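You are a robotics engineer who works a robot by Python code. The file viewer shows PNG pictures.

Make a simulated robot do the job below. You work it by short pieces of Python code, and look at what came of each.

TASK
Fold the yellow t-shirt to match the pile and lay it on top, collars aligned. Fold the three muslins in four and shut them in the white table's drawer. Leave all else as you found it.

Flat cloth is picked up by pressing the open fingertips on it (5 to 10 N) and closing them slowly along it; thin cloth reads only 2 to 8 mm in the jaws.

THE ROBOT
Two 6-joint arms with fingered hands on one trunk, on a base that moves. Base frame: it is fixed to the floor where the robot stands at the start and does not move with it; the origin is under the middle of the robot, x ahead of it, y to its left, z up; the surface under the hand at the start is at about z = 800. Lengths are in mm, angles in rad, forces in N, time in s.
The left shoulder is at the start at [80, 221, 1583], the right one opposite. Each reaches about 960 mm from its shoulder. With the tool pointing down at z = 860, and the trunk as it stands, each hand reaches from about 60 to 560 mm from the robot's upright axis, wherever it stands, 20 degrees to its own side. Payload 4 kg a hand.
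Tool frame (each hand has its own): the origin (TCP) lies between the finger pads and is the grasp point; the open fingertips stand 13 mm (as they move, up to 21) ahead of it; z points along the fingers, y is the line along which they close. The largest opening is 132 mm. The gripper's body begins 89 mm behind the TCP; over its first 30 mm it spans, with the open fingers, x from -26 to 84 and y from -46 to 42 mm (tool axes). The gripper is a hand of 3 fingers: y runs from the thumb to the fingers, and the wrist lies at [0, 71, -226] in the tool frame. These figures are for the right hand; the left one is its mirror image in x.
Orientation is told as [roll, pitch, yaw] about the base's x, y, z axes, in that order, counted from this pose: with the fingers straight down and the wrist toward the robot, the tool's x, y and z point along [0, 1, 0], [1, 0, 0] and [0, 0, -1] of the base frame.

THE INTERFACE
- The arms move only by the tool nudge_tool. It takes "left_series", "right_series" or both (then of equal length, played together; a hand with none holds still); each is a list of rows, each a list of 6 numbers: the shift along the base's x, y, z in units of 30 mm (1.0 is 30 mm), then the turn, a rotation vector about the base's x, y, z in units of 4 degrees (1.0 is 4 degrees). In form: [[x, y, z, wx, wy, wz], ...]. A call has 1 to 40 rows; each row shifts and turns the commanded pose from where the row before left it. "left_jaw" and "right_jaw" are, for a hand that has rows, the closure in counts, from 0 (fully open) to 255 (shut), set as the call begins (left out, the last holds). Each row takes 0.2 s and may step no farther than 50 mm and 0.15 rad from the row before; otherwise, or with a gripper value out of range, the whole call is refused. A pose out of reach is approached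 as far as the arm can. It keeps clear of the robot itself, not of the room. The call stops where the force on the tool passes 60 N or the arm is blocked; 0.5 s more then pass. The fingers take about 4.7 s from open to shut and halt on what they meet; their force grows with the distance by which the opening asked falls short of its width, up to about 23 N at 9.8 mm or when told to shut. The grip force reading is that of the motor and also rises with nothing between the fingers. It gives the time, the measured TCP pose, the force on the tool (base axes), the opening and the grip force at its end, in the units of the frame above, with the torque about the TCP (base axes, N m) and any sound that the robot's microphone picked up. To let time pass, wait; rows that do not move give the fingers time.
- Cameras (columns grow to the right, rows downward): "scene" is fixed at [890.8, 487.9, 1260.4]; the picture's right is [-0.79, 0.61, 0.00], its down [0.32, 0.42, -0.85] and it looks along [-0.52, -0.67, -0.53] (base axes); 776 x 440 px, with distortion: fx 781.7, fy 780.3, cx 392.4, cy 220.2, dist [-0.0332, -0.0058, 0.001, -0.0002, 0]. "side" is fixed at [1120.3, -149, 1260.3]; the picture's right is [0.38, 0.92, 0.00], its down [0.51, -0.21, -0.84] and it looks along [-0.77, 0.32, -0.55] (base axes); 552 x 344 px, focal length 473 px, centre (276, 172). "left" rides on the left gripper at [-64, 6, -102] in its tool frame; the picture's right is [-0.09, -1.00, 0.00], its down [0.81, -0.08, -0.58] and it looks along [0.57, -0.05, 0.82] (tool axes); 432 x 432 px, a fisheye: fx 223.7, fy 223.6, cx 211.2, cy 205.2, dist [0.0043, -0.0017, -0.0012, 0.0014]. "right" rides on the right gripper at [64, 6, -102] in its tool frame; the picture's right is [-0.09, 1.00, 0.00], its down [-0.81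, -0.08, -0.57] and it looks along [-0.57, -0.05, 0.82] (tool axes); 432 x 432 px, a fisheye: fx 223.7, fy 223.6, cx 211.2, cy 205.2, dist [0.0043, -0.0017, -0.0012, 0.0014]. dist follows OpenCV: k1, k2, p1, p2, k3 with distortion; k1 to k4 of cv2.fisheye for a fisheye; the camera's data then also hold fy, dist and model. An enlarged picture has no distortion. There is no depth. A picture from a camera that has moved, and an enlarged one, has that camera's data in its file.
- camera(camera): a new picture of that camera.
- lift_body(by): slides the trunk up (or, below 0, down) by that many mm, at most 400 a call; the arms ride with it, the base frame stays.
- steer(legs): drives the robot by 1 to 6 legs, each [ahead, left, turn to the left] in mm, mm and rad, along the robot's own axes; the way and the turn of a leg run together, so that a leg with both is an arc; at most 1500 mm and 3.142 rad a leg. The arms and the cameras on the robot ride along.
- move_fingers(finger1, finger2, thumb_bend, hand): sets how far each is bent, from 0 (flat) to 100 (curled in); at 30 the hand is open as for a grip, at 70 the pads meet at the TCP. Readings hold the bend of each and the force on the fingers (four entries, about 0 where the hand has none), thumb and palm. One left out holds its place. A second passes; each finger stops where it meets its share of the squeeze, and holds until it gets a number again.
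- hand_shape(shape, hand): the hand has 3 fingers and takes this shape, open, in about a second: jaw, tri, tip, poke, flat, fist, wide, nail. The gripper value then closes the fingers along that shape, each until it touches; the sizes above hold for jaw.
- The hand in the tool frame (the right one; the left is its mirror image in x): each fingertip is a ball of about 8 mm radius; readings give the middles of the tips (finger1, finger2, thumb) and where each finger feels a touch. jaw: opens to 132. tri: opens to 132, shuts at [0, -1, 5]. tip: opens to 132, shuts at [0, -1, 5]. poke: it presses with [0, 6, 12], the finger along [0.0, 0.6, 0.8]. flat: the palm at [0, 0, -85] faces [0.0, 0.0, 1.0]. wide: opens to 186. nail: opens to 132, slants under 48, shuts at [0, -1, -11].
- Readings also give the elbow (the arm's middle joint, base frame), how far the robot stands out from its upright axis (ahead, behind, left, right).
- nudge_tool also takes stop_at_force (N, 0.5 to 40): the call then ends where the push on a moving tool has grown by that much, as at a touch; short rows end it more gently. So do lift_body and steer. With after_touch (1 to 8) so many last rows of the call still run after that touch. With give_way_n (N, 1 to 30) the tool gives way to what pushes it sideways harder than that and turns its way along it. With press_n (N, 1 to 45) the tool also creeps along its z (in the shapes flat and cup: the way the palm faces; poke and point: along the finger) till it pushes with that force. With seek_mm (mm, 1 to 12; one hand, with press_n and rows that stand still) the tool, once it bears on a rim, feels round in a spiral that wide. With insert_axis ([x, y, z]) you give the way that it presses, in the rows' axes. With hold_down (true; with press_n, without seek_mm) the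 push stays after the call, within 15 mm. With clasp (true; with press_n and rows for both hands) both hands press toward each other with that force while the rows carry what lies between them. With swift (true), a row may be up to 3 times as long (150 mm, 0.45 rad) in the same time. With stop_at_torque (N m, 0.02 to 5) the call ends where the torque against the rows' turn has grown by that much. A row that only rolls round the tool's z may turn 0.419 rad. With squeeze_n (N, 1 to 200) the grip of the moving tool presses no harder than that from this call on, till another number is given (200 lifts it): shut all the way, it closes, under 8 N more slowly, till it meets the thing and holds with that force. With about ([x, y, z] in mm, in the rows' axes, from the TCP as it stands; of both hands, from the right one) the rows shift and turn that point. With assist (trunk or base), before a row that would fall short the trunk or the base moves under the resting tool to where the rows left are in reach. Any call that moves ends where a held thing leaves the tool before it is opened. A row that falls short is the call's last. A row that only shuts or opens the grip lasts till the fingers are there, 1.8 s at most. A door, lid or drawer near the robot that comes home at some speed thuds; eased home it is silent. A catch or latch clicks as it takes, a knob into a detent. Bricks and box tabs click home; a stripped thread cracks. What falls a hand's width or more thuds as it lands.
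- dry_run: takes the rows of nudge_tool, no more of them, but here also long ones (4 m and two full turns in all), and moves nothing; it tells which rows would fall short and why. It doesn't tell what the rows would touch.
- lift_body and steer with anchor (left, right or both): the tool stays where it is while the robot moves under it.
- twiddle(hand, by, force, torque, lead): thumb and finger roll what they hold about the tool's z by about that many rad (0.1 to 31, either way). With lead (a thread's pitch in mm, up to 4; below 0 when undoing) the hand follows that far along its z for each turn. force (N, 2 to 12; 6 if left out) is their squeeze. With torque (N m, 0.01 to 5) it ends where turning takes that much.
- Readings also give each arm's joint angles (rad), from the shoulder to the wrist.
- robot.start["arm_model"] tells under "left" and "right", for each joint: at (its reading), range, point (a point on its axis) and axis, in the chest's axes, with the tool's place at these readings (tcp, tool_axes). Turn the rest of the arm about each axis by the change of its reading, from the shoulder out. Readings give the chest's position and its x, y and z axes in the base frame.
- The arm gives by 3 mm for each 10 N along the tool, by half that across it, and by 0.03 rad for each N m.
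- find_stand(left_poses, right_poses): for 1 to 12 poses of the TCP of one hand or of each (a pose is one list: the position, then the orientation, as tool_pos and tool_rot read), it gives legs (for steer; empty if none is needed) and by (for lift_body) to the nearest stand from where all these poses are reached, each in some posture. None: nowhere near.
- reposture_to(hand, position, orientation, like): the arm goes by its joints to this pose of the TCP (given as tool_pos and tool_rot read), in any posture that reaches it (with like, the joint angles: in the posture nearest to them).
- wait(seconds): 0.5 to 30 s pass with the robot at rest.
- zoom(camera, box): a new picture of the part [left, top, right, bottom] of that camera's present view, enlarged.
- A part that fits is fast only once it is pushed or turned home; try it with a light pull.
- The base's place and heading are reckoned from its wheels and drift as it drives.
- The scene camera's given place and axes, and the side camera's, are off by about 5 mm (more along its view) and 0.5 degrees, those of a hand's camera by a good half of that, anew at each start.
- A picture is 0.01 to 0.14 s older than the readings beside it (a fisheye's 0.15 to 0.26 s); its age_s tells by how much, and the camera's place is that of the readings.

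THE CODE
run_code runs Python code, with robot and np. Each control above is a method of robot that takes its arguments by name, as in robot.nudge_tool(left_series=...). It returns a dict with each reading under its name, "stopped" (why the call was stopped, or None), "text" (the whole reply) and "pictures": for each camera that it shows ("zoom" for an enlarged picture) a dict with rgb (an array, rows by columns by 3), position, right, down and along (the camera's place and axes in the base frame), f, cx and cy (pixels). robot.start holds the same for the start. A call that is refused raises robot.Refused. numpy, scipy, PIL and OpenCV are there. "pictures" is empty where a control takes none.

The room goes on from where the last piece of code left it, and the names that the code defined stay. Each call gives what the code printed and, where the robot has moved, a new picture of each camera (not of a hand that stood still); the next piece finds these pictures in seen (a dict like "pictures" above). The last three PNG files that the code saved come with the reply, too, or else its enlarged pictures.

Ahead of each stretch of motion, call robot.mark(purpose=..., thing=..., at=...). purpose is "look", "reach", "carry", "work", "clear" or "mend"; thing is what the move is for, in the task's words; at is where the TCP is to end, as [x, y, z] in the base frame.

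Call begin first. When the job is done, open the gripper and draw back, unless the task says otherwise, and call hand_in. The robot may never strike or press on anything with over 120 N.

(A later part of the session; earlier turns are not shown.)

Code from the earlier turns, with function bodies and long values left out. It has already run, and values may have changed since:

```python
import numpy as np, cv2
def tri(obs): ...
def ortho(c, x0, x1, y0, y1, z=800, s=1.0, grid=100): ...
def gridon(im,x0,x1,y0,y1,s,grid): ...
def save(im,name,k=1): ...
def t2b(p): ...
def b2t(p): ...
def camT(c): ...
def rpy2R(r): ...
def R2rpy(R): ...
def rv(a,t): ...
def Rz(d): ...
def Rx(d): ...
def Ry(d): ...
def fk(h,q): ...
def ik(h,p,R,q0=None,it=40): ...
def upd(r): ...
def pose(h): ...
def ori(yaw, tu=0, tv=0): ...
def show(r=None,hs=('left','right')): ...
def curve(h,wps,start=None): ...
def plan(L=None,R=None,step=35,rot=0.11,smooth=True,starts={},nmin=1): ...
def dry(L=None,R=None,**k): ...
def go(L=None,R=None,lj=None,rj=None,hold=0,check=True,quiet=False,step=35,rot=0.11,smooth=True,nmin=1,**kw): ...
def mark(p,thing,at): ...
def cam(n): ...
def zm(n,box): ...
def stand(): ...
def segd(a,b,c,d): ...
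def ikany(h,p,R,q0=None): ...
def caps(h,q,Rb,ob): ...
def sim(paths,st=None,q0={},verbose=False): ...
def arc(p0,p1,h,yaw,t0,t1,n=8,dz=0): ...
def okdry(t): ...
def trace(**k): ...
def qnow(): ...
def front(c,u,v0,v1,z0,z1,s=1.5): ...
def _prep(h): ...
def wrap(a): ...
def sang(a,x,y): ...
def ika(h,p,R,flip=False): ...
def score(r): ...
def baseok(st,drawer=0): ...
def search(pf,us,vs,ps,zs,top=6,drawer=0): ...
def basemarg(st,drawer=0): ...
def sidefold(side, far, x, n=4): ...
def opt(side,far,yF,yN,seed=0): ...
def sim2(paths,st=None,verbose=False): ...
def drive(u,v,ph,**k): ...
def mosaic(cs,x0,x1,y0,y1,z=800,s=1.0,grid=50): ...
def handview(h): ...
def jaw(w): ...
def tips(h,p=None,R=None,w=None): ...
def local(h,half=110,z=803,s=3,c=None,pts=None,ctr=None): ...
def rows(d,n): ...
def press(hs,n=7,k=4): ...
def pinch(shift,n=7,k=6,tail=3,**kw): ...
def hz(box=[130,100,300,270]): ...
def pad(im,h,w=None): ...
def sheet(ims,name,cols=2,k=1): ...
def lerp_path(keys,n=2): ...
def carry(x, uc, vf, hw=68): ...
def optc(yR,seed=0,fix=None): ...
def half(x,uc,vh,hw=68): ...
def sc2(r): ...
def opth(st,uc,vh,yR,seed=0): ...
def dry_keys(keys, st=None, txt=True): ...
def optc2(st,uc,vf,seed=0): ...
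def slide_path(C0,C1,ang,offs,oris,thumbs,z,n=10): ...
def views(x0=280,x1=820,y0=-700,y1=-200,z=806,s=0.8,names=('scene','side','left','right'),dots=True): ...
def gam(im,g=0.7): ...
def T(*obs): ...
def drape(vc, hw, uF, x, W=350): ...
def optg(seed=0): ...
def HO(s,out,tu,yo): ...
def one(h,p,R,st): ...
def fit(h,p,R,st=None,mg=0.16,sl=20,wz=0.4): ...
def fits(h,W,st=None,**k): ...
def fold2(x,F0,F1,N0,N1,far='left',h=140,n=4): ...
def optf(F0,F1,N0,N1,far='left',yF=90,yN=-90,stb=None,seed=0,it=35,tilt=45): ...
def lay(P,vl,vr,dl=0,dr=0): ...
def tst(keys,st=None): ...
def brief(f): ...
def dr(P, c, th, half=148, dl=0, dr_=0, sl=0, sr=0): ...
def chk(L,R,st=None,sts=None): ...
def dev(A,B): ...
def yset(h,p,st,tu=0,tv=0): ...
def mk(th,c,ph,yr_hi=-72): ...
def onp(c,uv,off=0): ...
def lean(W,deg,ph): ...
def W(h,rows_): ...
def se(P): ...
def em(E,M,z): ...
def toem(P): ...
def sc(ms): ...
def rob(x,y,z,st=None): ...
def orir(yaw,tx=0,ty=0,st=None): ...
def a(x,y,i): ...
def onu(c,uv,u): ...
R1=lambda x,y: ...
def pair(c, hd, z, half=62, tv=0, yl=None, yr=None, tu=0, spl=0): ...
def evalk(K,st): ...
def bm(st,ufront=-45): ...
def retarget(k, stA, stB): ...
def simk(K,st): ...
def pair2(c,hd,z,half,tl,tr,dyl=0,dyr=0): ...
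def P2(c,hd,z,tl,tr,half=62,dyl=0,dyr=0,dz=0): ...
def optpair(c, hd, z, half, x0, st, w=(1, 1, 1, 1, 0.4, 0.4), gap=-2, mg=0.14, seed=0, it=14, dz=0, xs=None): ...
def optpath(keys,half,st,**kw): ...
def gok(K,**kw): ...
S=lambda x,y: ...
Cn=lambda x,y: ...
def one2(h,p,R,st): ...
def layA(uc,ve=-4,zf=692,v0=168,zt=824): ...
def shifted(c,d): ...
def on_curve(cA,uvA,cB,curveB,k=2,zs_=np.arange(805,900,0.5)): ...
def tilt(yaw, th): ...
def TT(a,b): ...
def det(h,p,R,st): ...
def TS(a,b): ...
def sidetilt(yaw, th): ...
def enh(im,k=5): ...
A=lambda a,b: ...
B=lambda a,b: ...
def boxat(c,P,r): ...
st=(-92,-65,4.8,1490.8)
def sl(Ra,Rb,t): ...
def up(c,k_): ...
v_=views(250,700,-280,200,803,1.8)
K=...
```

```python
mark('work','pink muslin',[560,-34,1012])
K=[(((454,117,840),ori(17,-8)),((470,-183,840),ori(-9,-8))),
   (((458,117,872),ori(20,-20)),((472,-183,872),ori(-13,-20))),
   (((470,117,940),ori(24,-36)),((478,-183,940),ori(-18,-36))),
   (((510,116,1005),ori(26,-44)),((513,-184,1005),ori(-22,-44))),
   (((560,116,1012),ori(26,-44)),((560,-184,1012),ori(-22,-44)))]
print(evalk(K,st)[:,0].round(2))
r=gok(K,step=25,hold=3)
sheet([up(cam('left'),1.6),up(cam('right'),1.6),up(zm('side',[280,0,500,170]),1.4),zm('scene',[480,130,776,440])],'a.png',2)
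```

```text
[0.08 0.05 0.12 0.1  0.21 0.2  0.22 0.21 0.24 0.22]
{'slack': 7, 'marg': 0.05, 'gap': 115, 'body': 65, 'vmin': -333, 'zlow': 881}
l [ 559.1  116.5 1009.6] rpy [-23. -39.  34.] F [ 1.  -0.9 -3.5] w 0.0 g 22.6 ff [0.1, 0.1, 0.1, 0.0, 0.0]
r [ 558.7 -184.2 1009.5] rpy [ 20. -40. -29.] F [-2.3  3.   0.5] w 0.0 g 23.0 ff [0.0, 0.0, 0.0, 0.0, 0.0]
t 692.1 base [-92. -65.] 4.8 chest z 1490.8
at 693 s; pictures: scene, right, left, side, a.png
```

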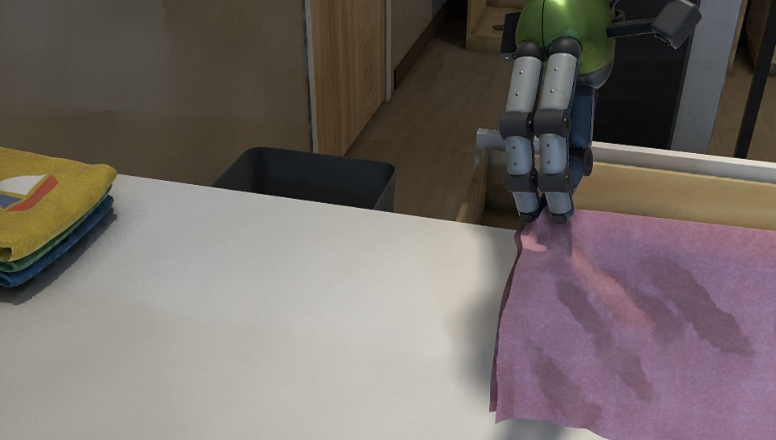

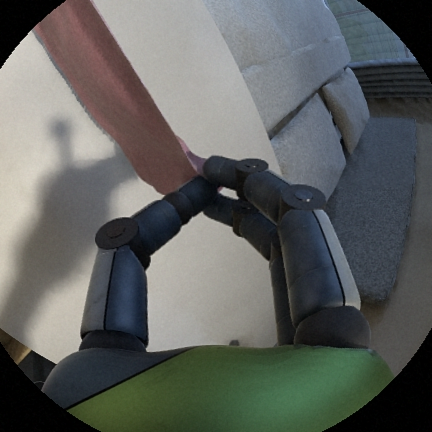

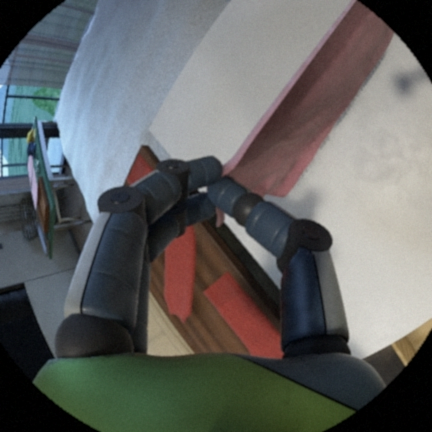

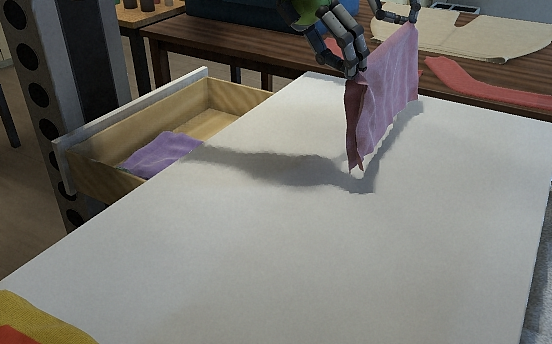

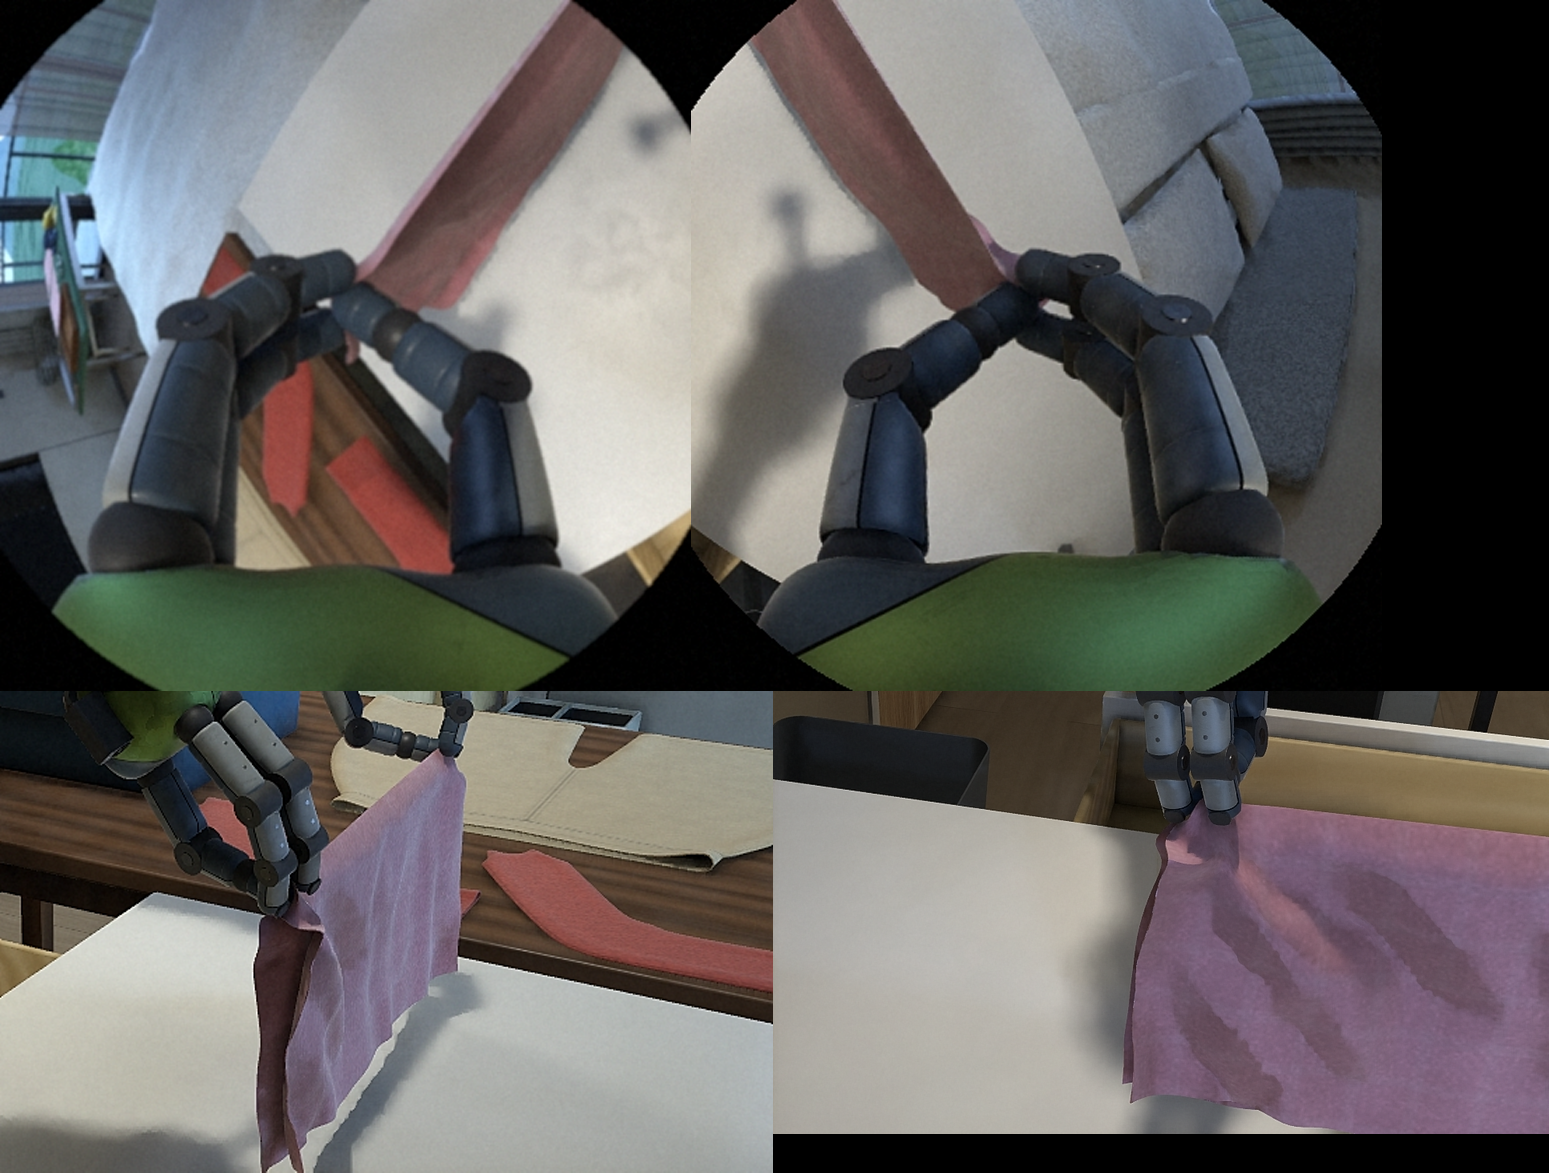

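```python
mark('work','pink muslin',[318,-34,833])
keys3=[(552,975,-40),(520,958,-39),(475,948,-38),(415,908,-35),(358,862,-30),(318,833,-26)]
K=[(((u,115,z),ori(26,tu)),((u,-183,z),ori(-22,tu))) for u,z,tu in keys3]
print(evalk(K,st)[:,0].round(2))
r=gok(K,step=22,hold=1)
v_=views(250,560,-280,200,803,1.9)
sheet(v_,'a.png',2)
```

```text
[0.26 0.24 0.26 0.25 0.24 0.24 0.27 0.28 0.3  0.33 0.31 0.35]
{'slack': 150, 'marg': 0.22, 'gap': 126, 'body': 51, 'vmin': -348, 'zlow': 888}
l [316.8 115.3 833.8] rpy [-12. -23.  28.] F [ 1.2 -0.2 -1.5] w 0.0 g 23.2 ff [0.0, 0.0, 0.0, 0.0, 0.0]
r [ 317.7 -183.7  833.4] rpy [ 10. -24. -24.] F [-1.2  1.1  0.6] w 0.0 g 22.7 ff [0.1, 0.0, 0.0, 0.0, 0.0]
t 696.6 base [-92. -65.] 4.8 chest z 1490.8
at 697 s; pictures: scene, right, left, side, a.png
```

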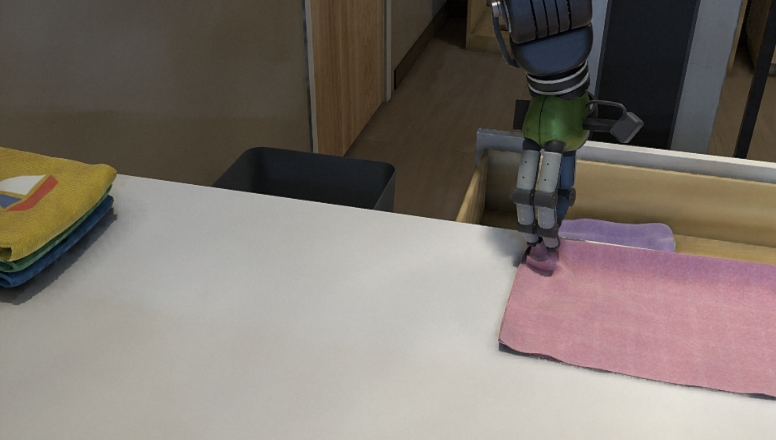

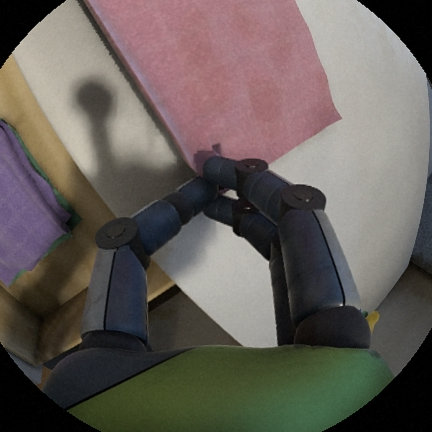

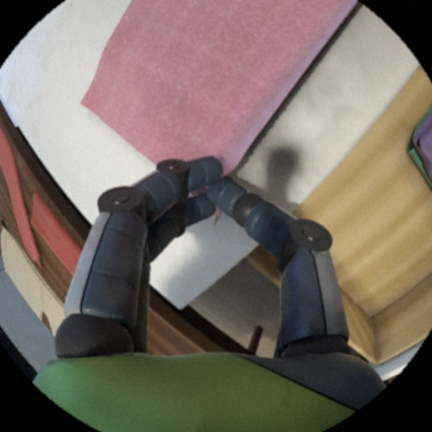

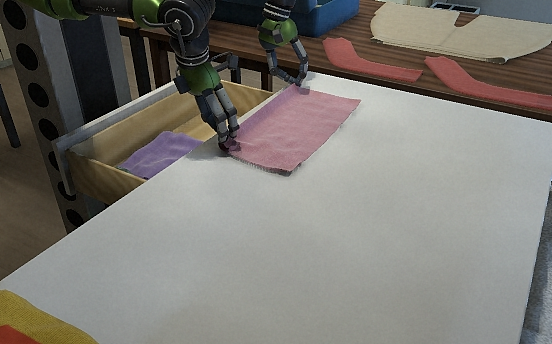

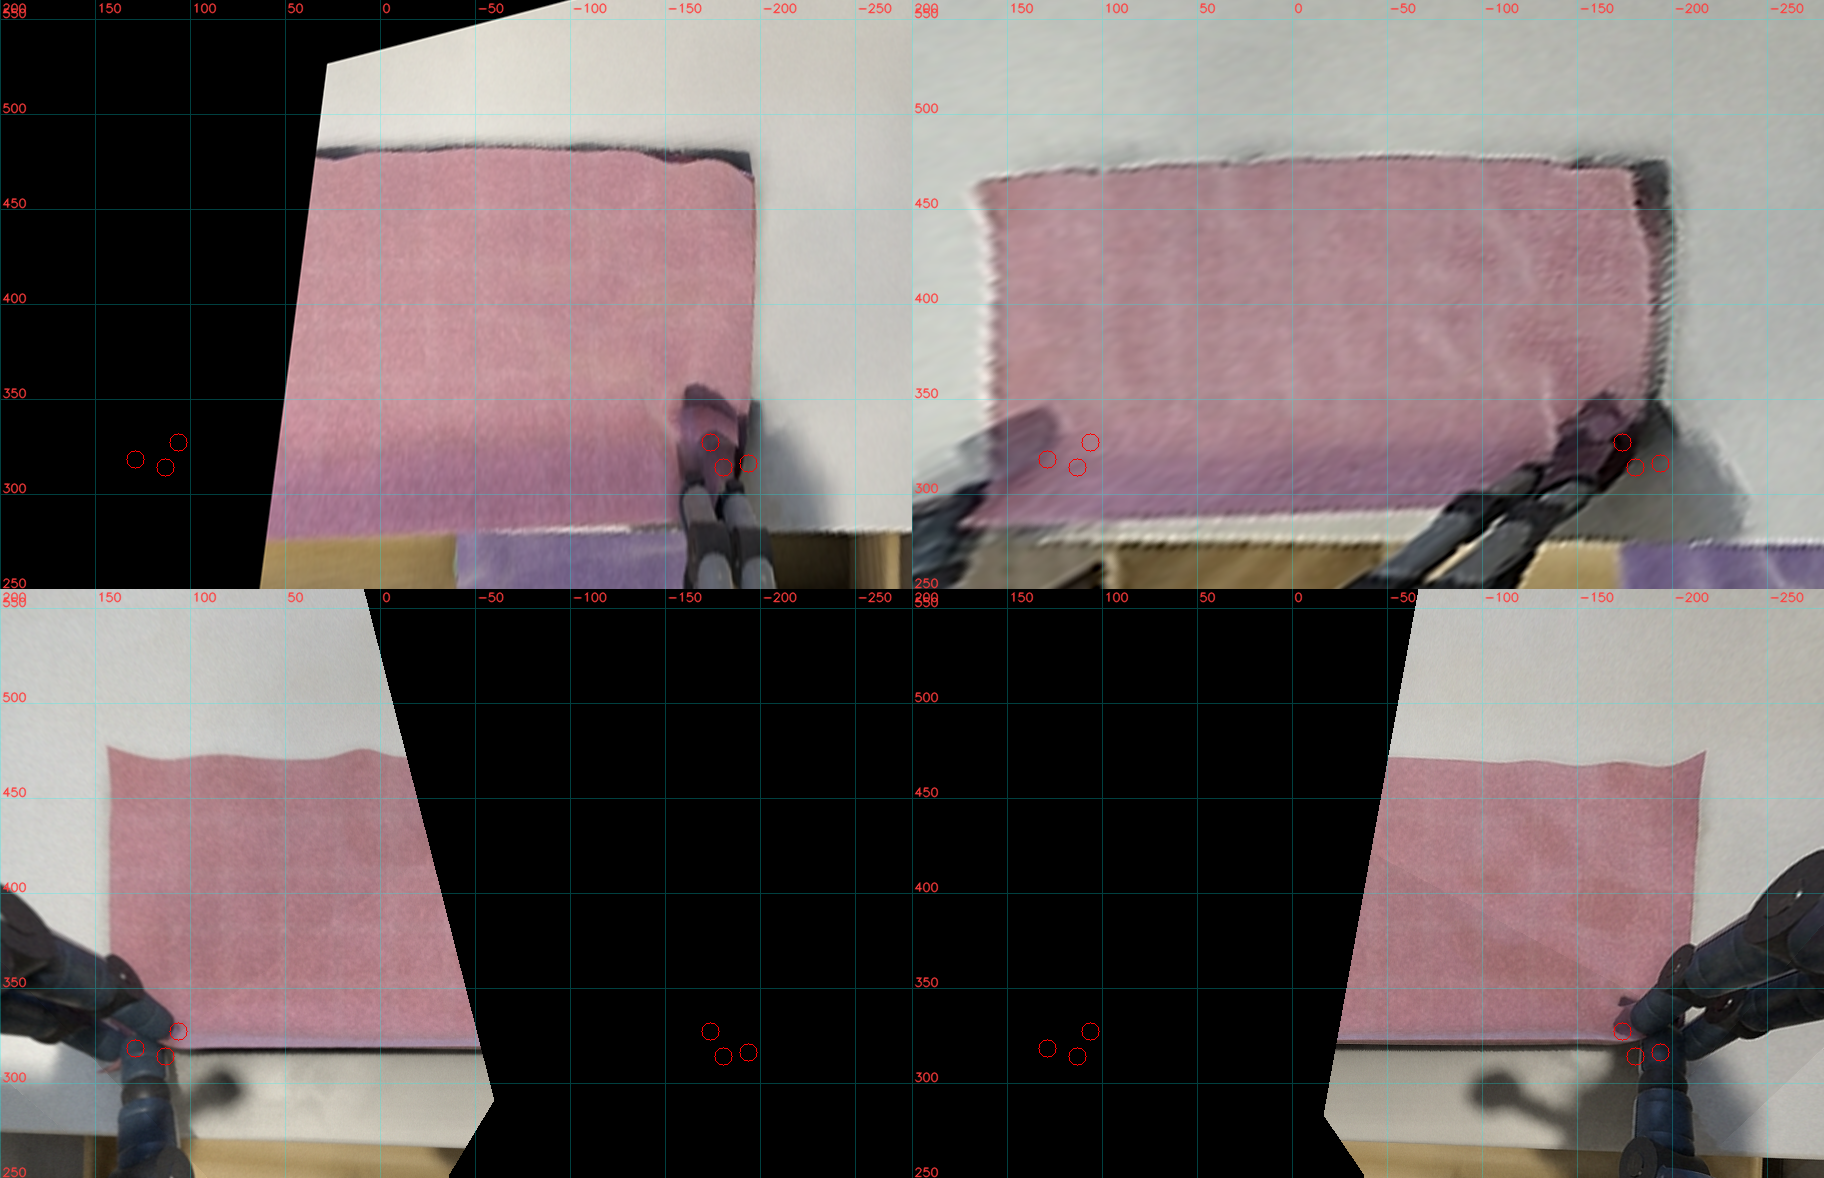

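```python
kk=P2((383,-34.5),0,823,(-4,0),(3.5,0),60.5,6,0)
for p_,R_ in kk: print(np.round(p_),np.round(R_,2).T.tolist())
print(evalk([kk],st).round(2),simk([kk],st))
```

```text
[322. -34. 823.] [[-0.99, -0.1, -0.07], [-0.1, 0.99, -0.01], [0.07, 0.0, -1.0]]
[444. -34. 823.] [[1.0, 0.0, -0.06], [0.0, -1.0, -0.0], [-0.06, 0.0, -1.0]]
[[  0.85 152.74 106.86]
 [  0.76  64.51 146.98]] {'slack': 65, 'marg': 0.76, 'gap': -4, 'body': 56, 'vmin': -333, 'zlow': 890}
(c, hd, z, half, tl, tr, dyl=0, dyr=0)
at 697 s; pictures: none, as the robot has not moved
```

```python
kA=P2((383,-34.5),0,852,(-5,0),(4,0),62,6,0)
K=[(((294,116,868),ori(34,-26)),((297,-183,868),ori(-32,-26))),
   (((300,85,888),ori(62,-18)),((385,-160,892),ori(-60,-16))),
   (((314,15,878),ori(88,-9)),((442,-90,880),ori(-84,-1))),
   kA]
print(evalk(K,st).round(2).T)
plan([k_[0] for k_ in K],[k_[1] for k_ in K]); print(sim2(trace()))
for k_ in K: print(simk([k_],st))
```

```text
[[  0.26   0.34   0.34   0.33   0.63   0.52   0.8    0.68]
 [236.79 251.96 241.41 205.26 214.8  123.81 178.06  81.2 ]
 [ 64.11  58.49  71.94 107.14  91.85 137.17 104.98 145.69]]
{'slack': 82, 'marg': 0.25, 'gap': 2, 'body': 50, 'vmin': -354, 'zlow': 889}
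{'slack': 237, 'marg': 0.26, 'gap': 139, 'body': 50, 'vmin': -354, 'zlow': 923}
{'slack': 205, 'marg': 0.33, 'gap': 147, 'body': 51, 'vmin': -333, 'zlow': 949}
{'slack': 124, 'marg': 0.52, 'gap': 59, 'body': 55, 'vmin': -333, 'zlow': 944}
{'slack': 81, 'marg': 0.68, 'gap': 2, 'body': 56, 'vmin': -333, 'zlow': 919}
at 697 s; pictures: none, as the robot has not moved
```

```python
mark('clear','pink muslin',[298,115,836])
r=upd(robot.nudge_tool(left_series=rows((-20,0,2),4),right_series=rows((-20,0,2),4),left_jaw=jaw(30),right_jaw=jaw(30)))
mark('reach','pink muslin',[321,-34,852])
r=gok(K,step=30,hold=2,lj=jaw(52),rj=jaw(52))
v_=views(250,560,-280,200,803,1.9)
sheet(v_,'a.png',2)
```

```text
{'slack': 82, 'marg': 0.25, 'gap': 2, 'body': 50, 'vmin': -354, 'zlow': 891}
l [321.4 -33.9 852.2] rpy [-5.  1. 96.] F [0.5 0.5 0.1] w 51.7 g 0.1 ff [0.0, 0.1, 0.0, 0.0, 0.1]
r [444.9 -34.5 852. ] rpy [ -4.  -0. -90.] F [-0.9 -0.3 -0.4] w 51.7 g 0.0 ff [0.0, 0.1, 0.1, 0.0, 0.0]
t 701.7 base [-92. -65.] 4.8 chest z 1490.8
at 702 s; pictures: scene, right, left, side, a.png
```

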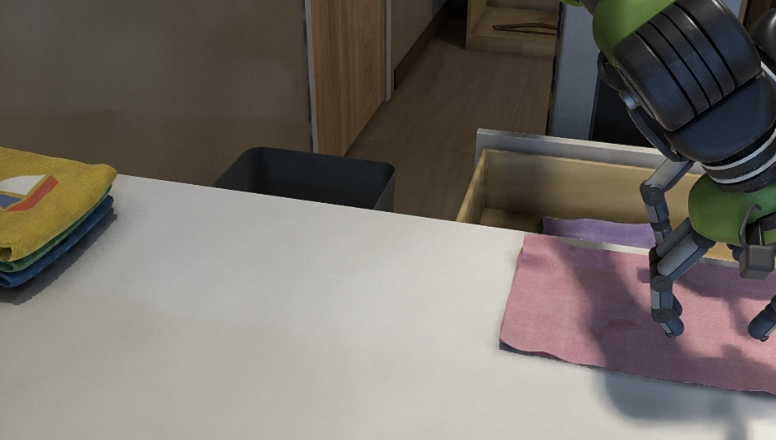

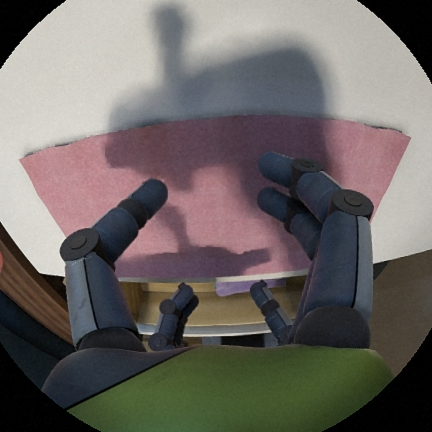

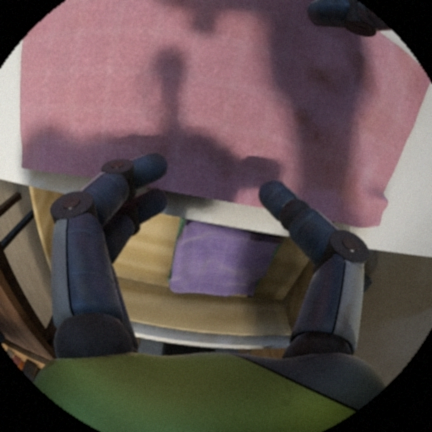

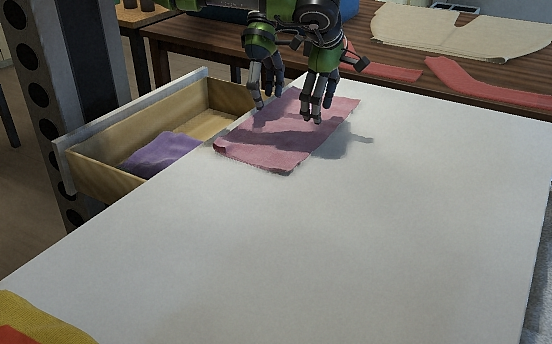

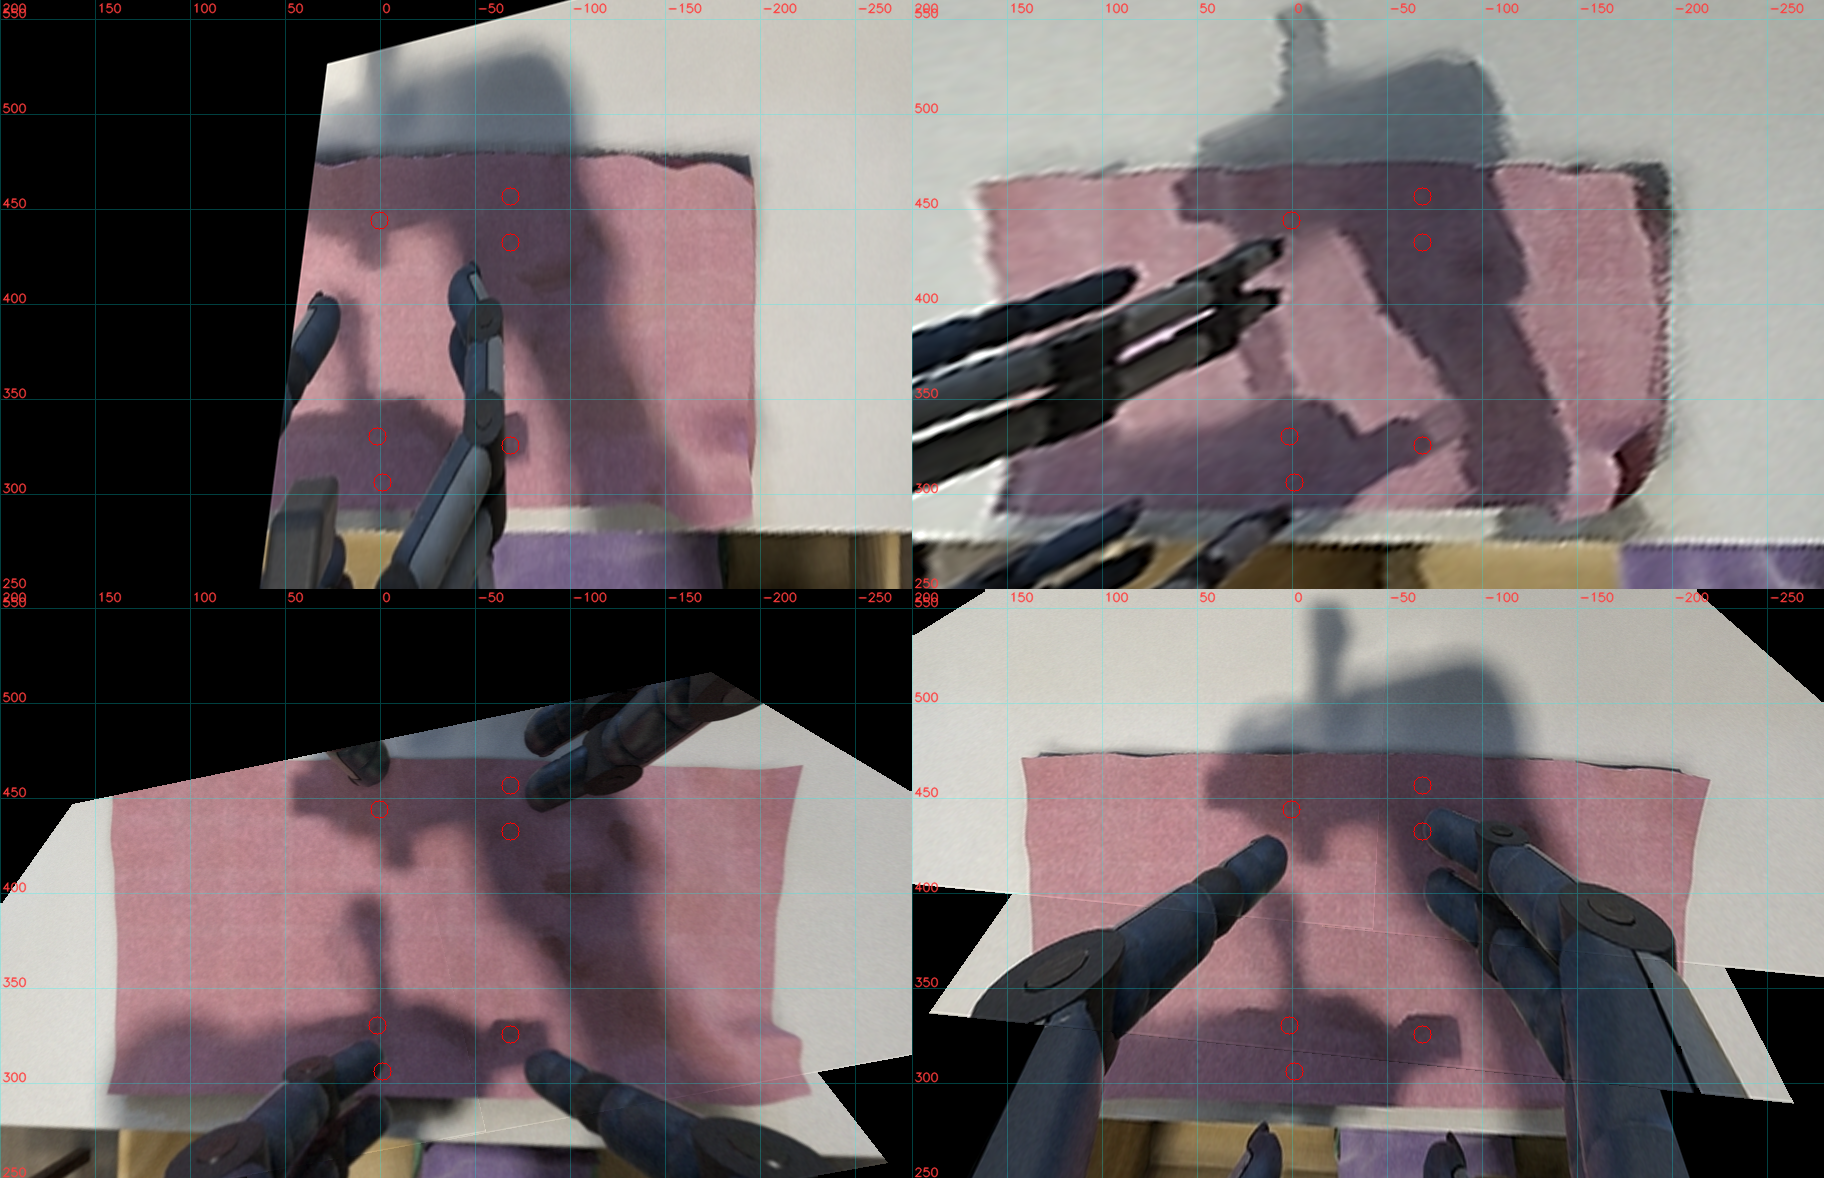

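```python
sheet([up(zm('side',[285,105,365,175]),1.8),up(zm('scene',[640,345,776,420]),1.25),up(zm('right',[150,85,280,165]),2)],'a.png',2)
```

```text
at 702 s; pictures: a.png
```

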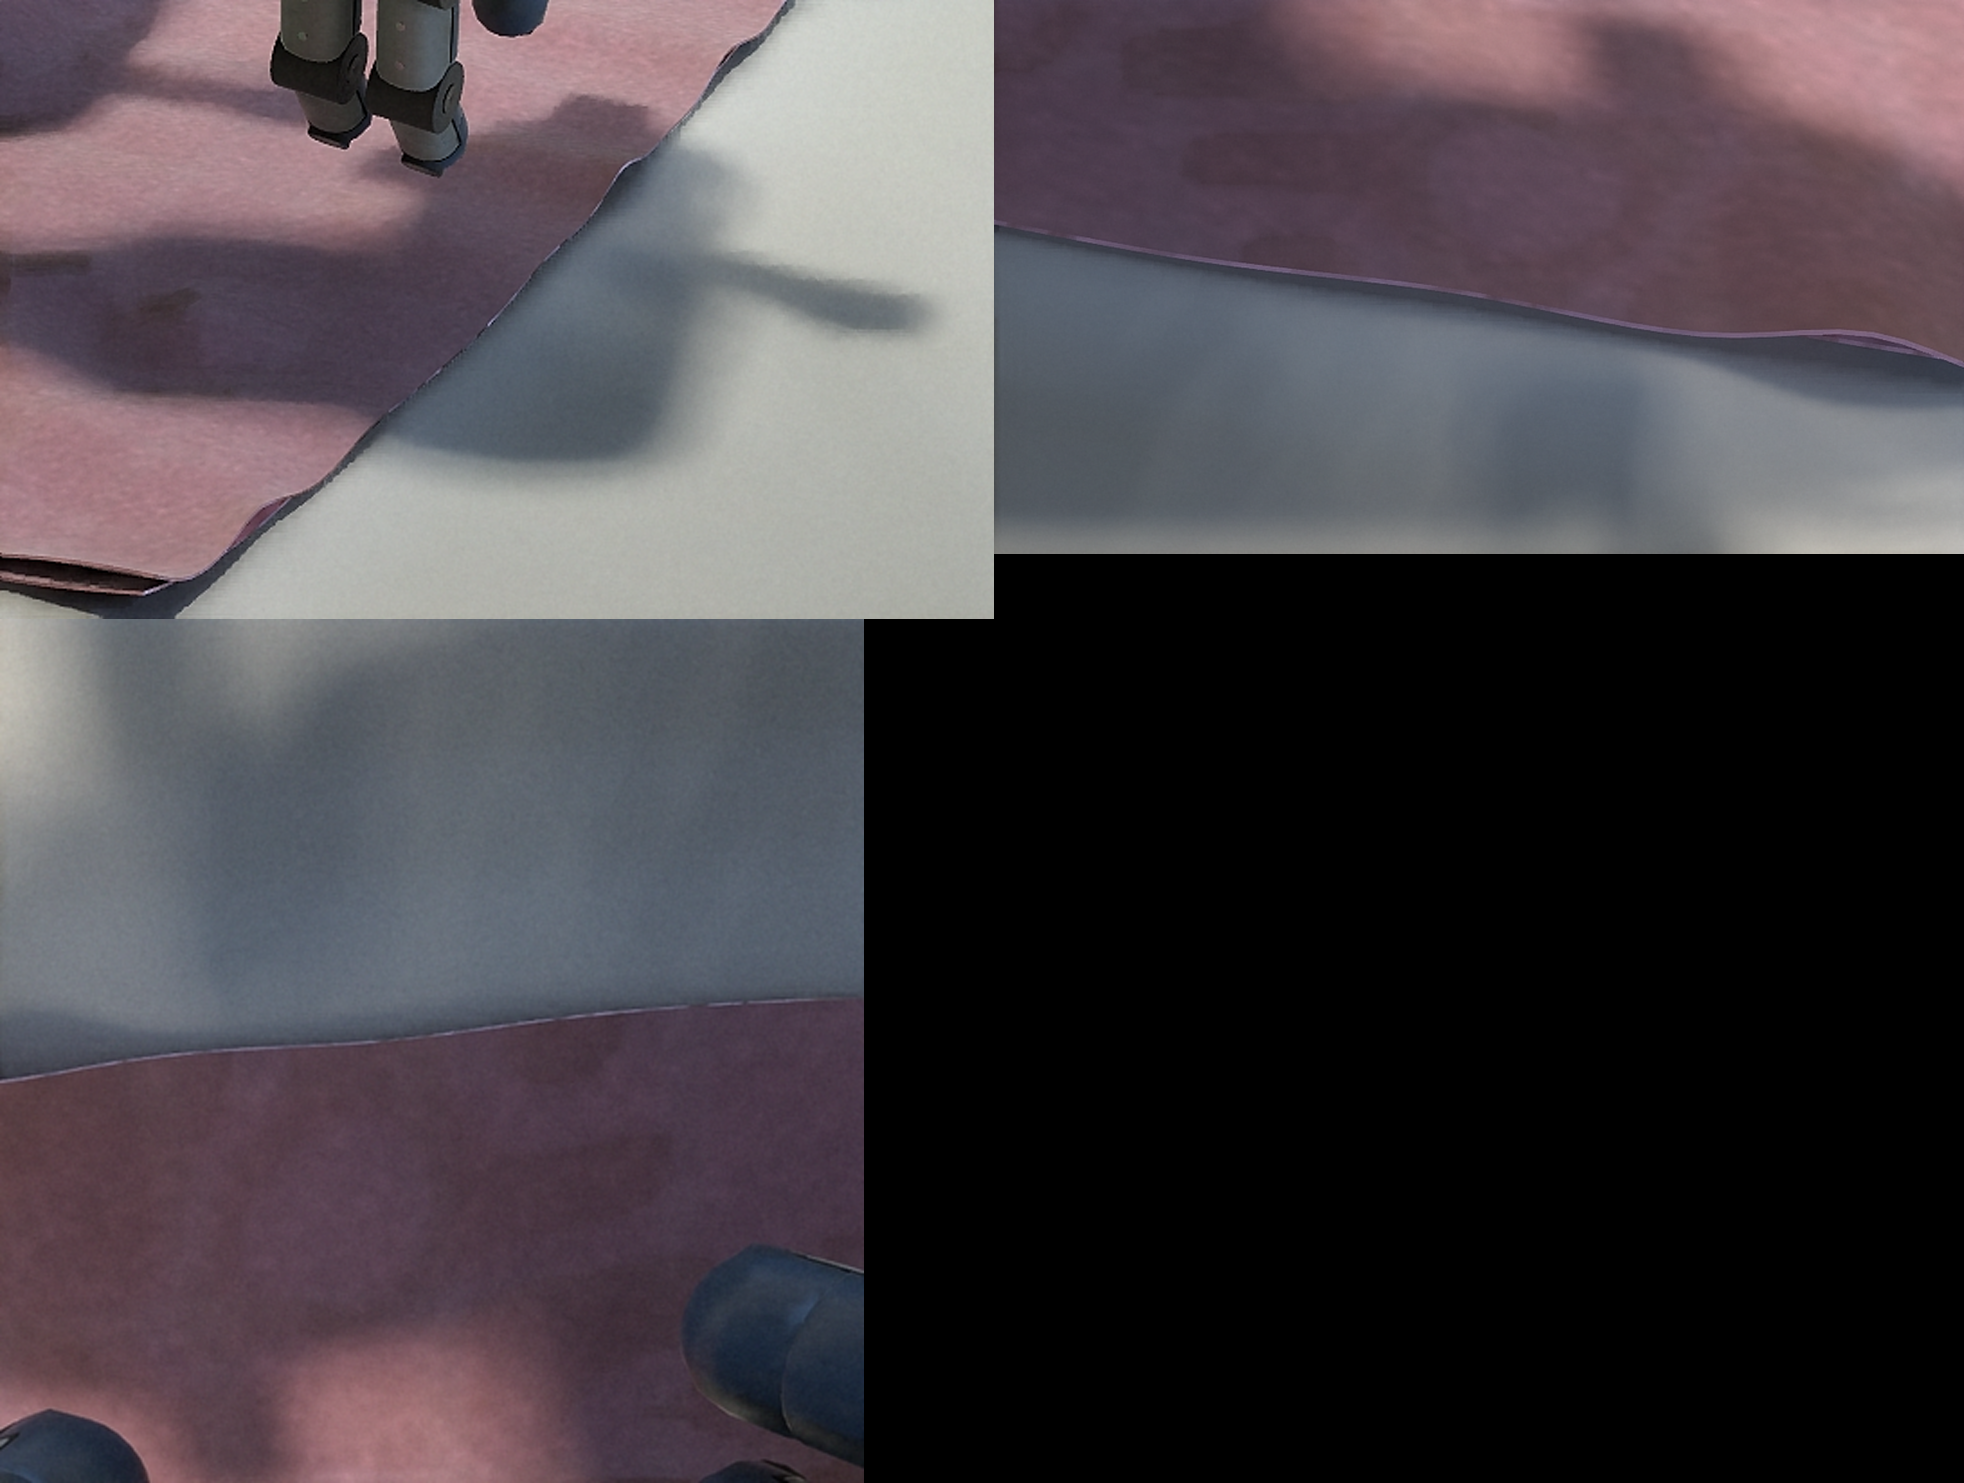

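```python
mark('work','pink muslin',[442,-35,816])
kk=P2((381.5,-35),0,823,(-4,0),(3.5,0),60.5,6,0)
r=gok([kk],step=20,quiet=True)
r=press(['left','right'],7,4); show()
r=pinch({'left':(0,0,0),'right':(0,0,0)},7,k=2,tail=12); show()
sheet([up(zm('left',[130,110,310,290]),2),up(zm('right',[130,90,310,270]),2),up(zm('scene',[620,300,776,420]),1.2),up(zm('side',[270,105,350,170]),1.6)],'a.png',2)
```

```text
{'slack': 66, 'marg': 0.68, 'gap': -4, 'body': 56, 'vmin': -333, 'zlow': 890}
l [321.7 -35.6 815.8] rpy [-4.  0. 96.] F [1.1 1.3 5.1] w 52.3 g 0.1 ff [0.0, 0.0, 0.0, 0.0, 0.0]
r [441.5 -34.9 815.4] rpy [ -3.   0. -90.] F [-0.8 -0.7  8.3] w 52.0 g 0.1 ff [0.0, 0.1, 0.0, 0.0, 0.0]
t 703.7 base [-92. -65.] 4.8 chest z 1491.2 
l [322.9 -35.4 816. ] rpy [-4.  0. 96.] F [2.1 0.8 7.1] w 0.0 g 22.8 ff [0.0, 0.0, 0.0, 0.0, 0.0]
r [441.  -35.3 815.1] rpy [ -4.   0. -90.] F [-2.6 -1.1  6.3] w 5.2 g 23.2 ff [0.0, 0.1, 0.0, 0.0, 0.0]
t 709.9 base [-92. -65.] 4.8 chest z 1490.9
at 710 s; pictures: scene, right, left, side, a.png
```

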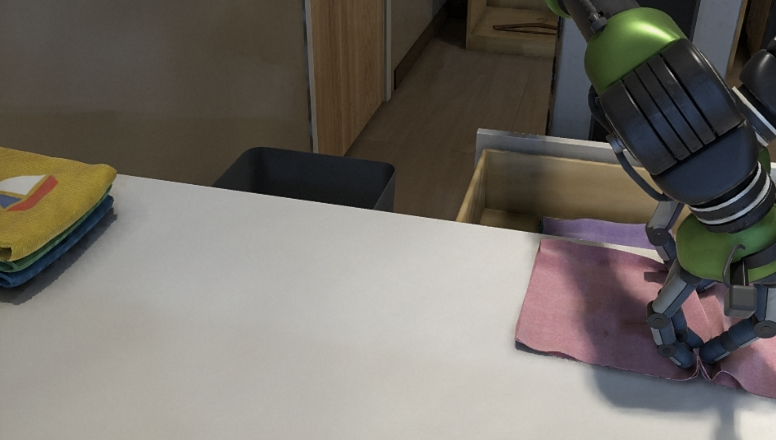

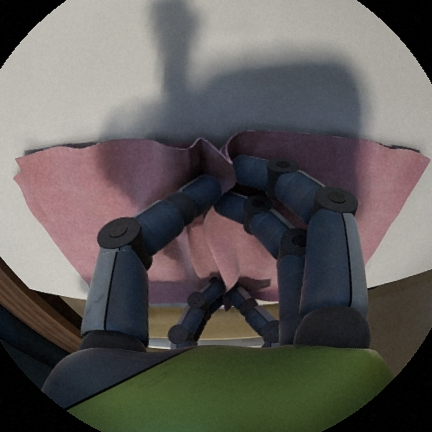

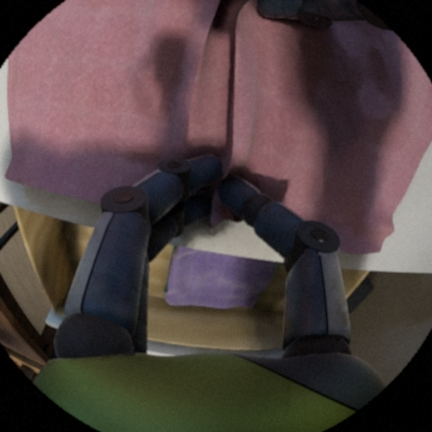

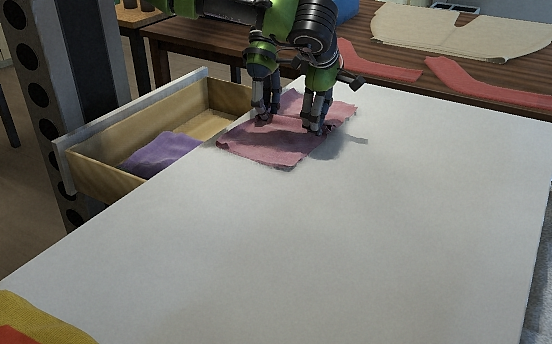

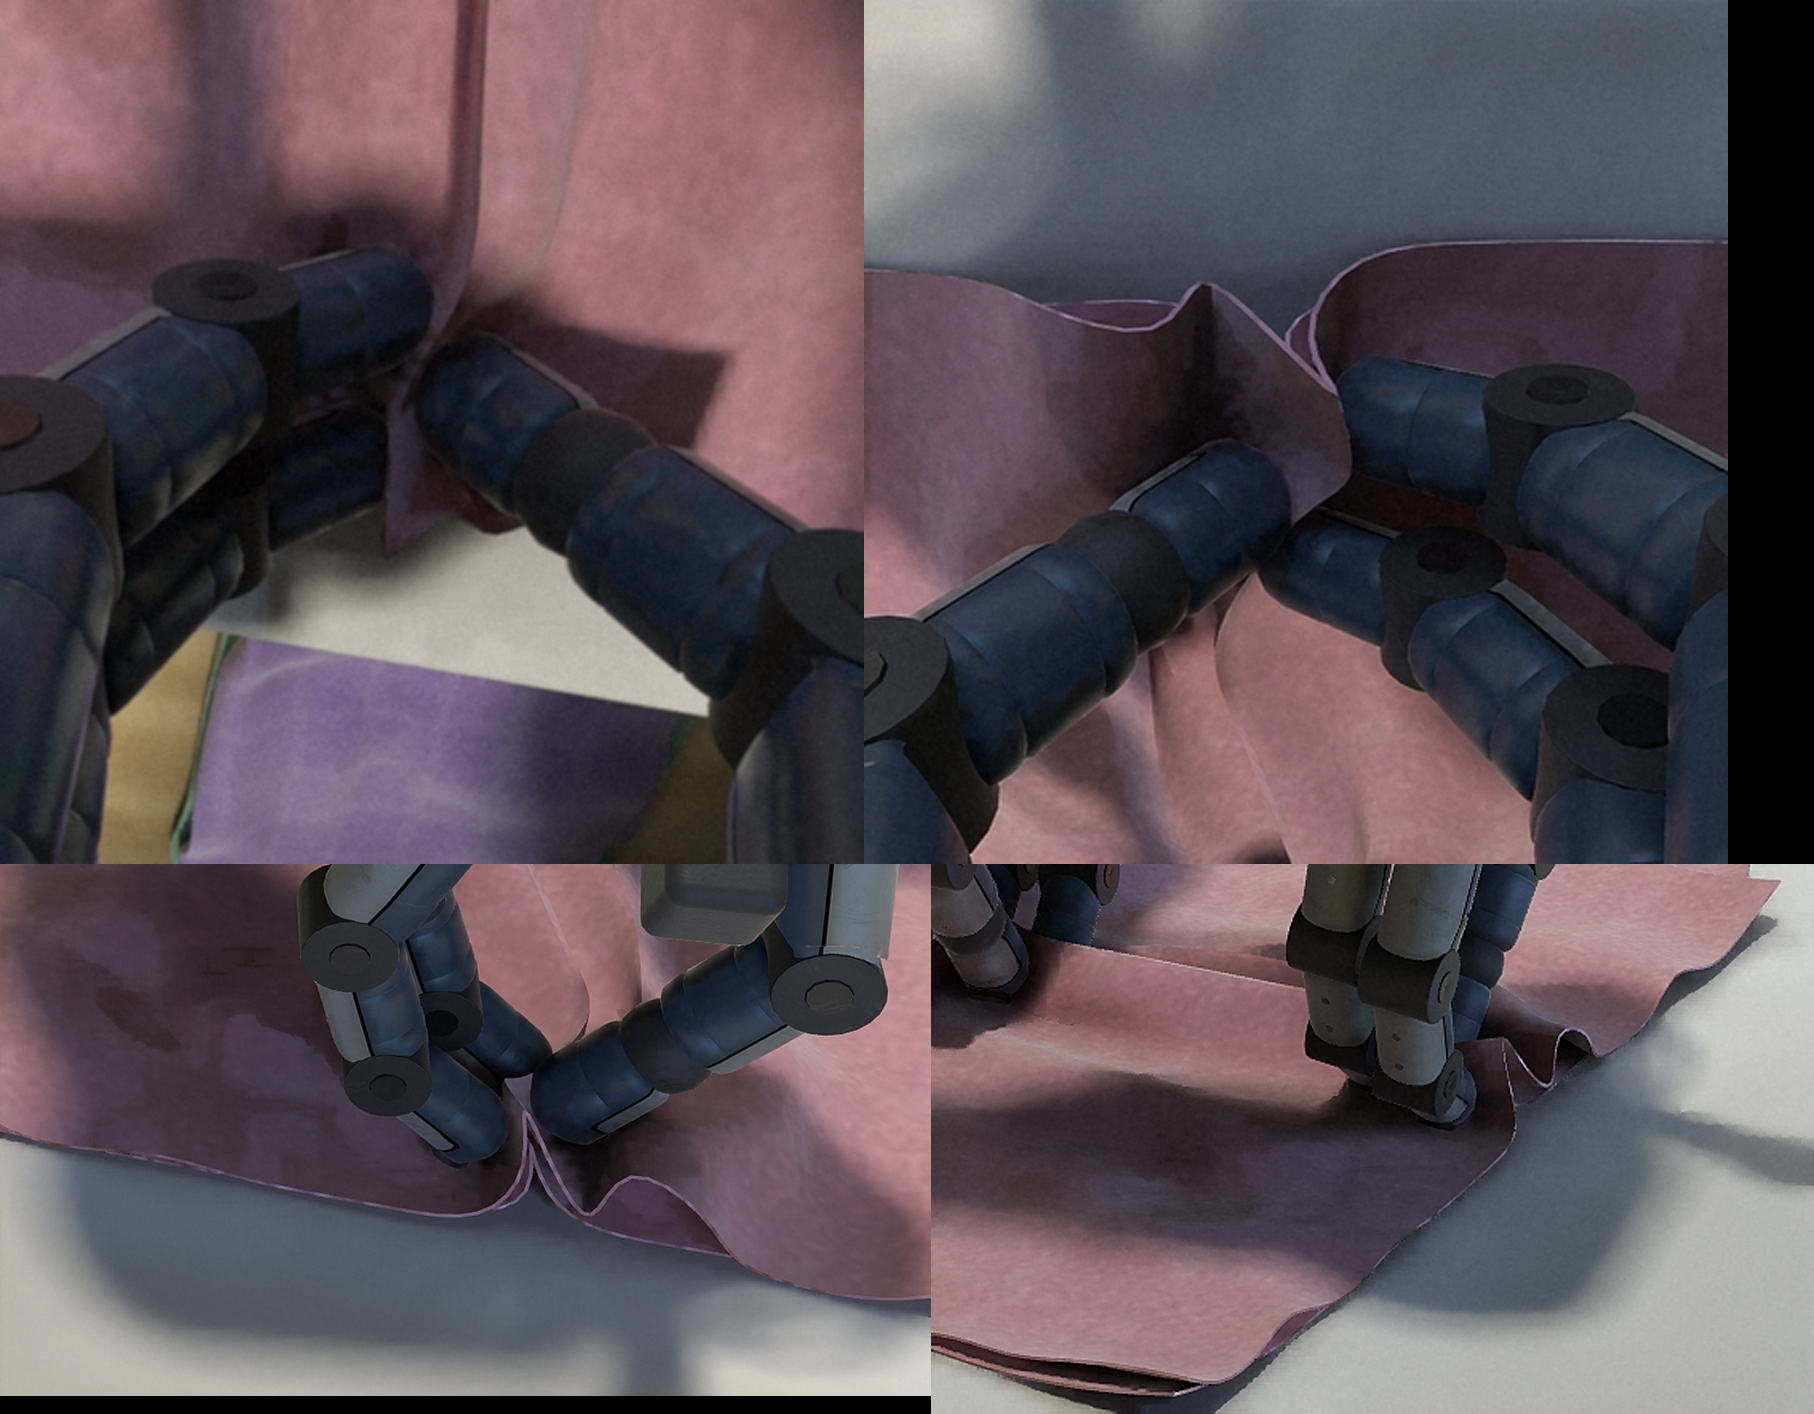

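```python
mark('work','pink muslin',[441,-35,872])
KL=optpath([((382,-35),0,872,(-6,0,2,0,6,0)),((382,-35),0,940,(-9,0,0,0,6,0)),((382,-35),0,1008,(-12,0,-3,0,6,0))],60,st,gap=-5)
r=gok(KL[:1],step=18,hold=2)
sheet([up(zm('left',[130,110,310,290]),2),up(zm('right',[130,90,310,270]),2),up(zm('scene',[600,260,776,420]),1.2),up(zm('side',[260,80,360,170]),1.6)],'a.png',2)
```

```text
(382, -35) 0 872 [-6.  0.  2.  0.  6.  0.] 0 [  0.65 102.23 104.2 ] -4
(382, -35) 0 940 [-9.  0.  0.  0.  6.  0.] 0 [  0.52 149.29 101.25] -2
(382, -35) 0 1008 [-12.   0.  -3.   0.   6.   0.] 0 [  0.4  194.58 103.45] -2
{'slack': 61, 'marg': 0.65, 'gap': -6, 'body': 56, 'vmin': -333, 'zlow': 882}
l [321.7 -34.5 868.7] rpy [-6.  1. 96.] F [ 3.   0.7 -0.5] w 0.0 g 23.1 ff [0.0, 0.0, 0.1, 0.0, 0.1]
r [440.9 -34.4 868.5] rpy [ -2.   0. -90.] F [-3.5 -0.7 -0.8] w 3.1 g 23.4 ff [0.1, 0.1, 0.0, 0.0, 0.0]
t 711.4 base [-92. -65.] 4.8 chest z 1490.8
at 712 s; pictures: scene, right, left, side, a.png
```

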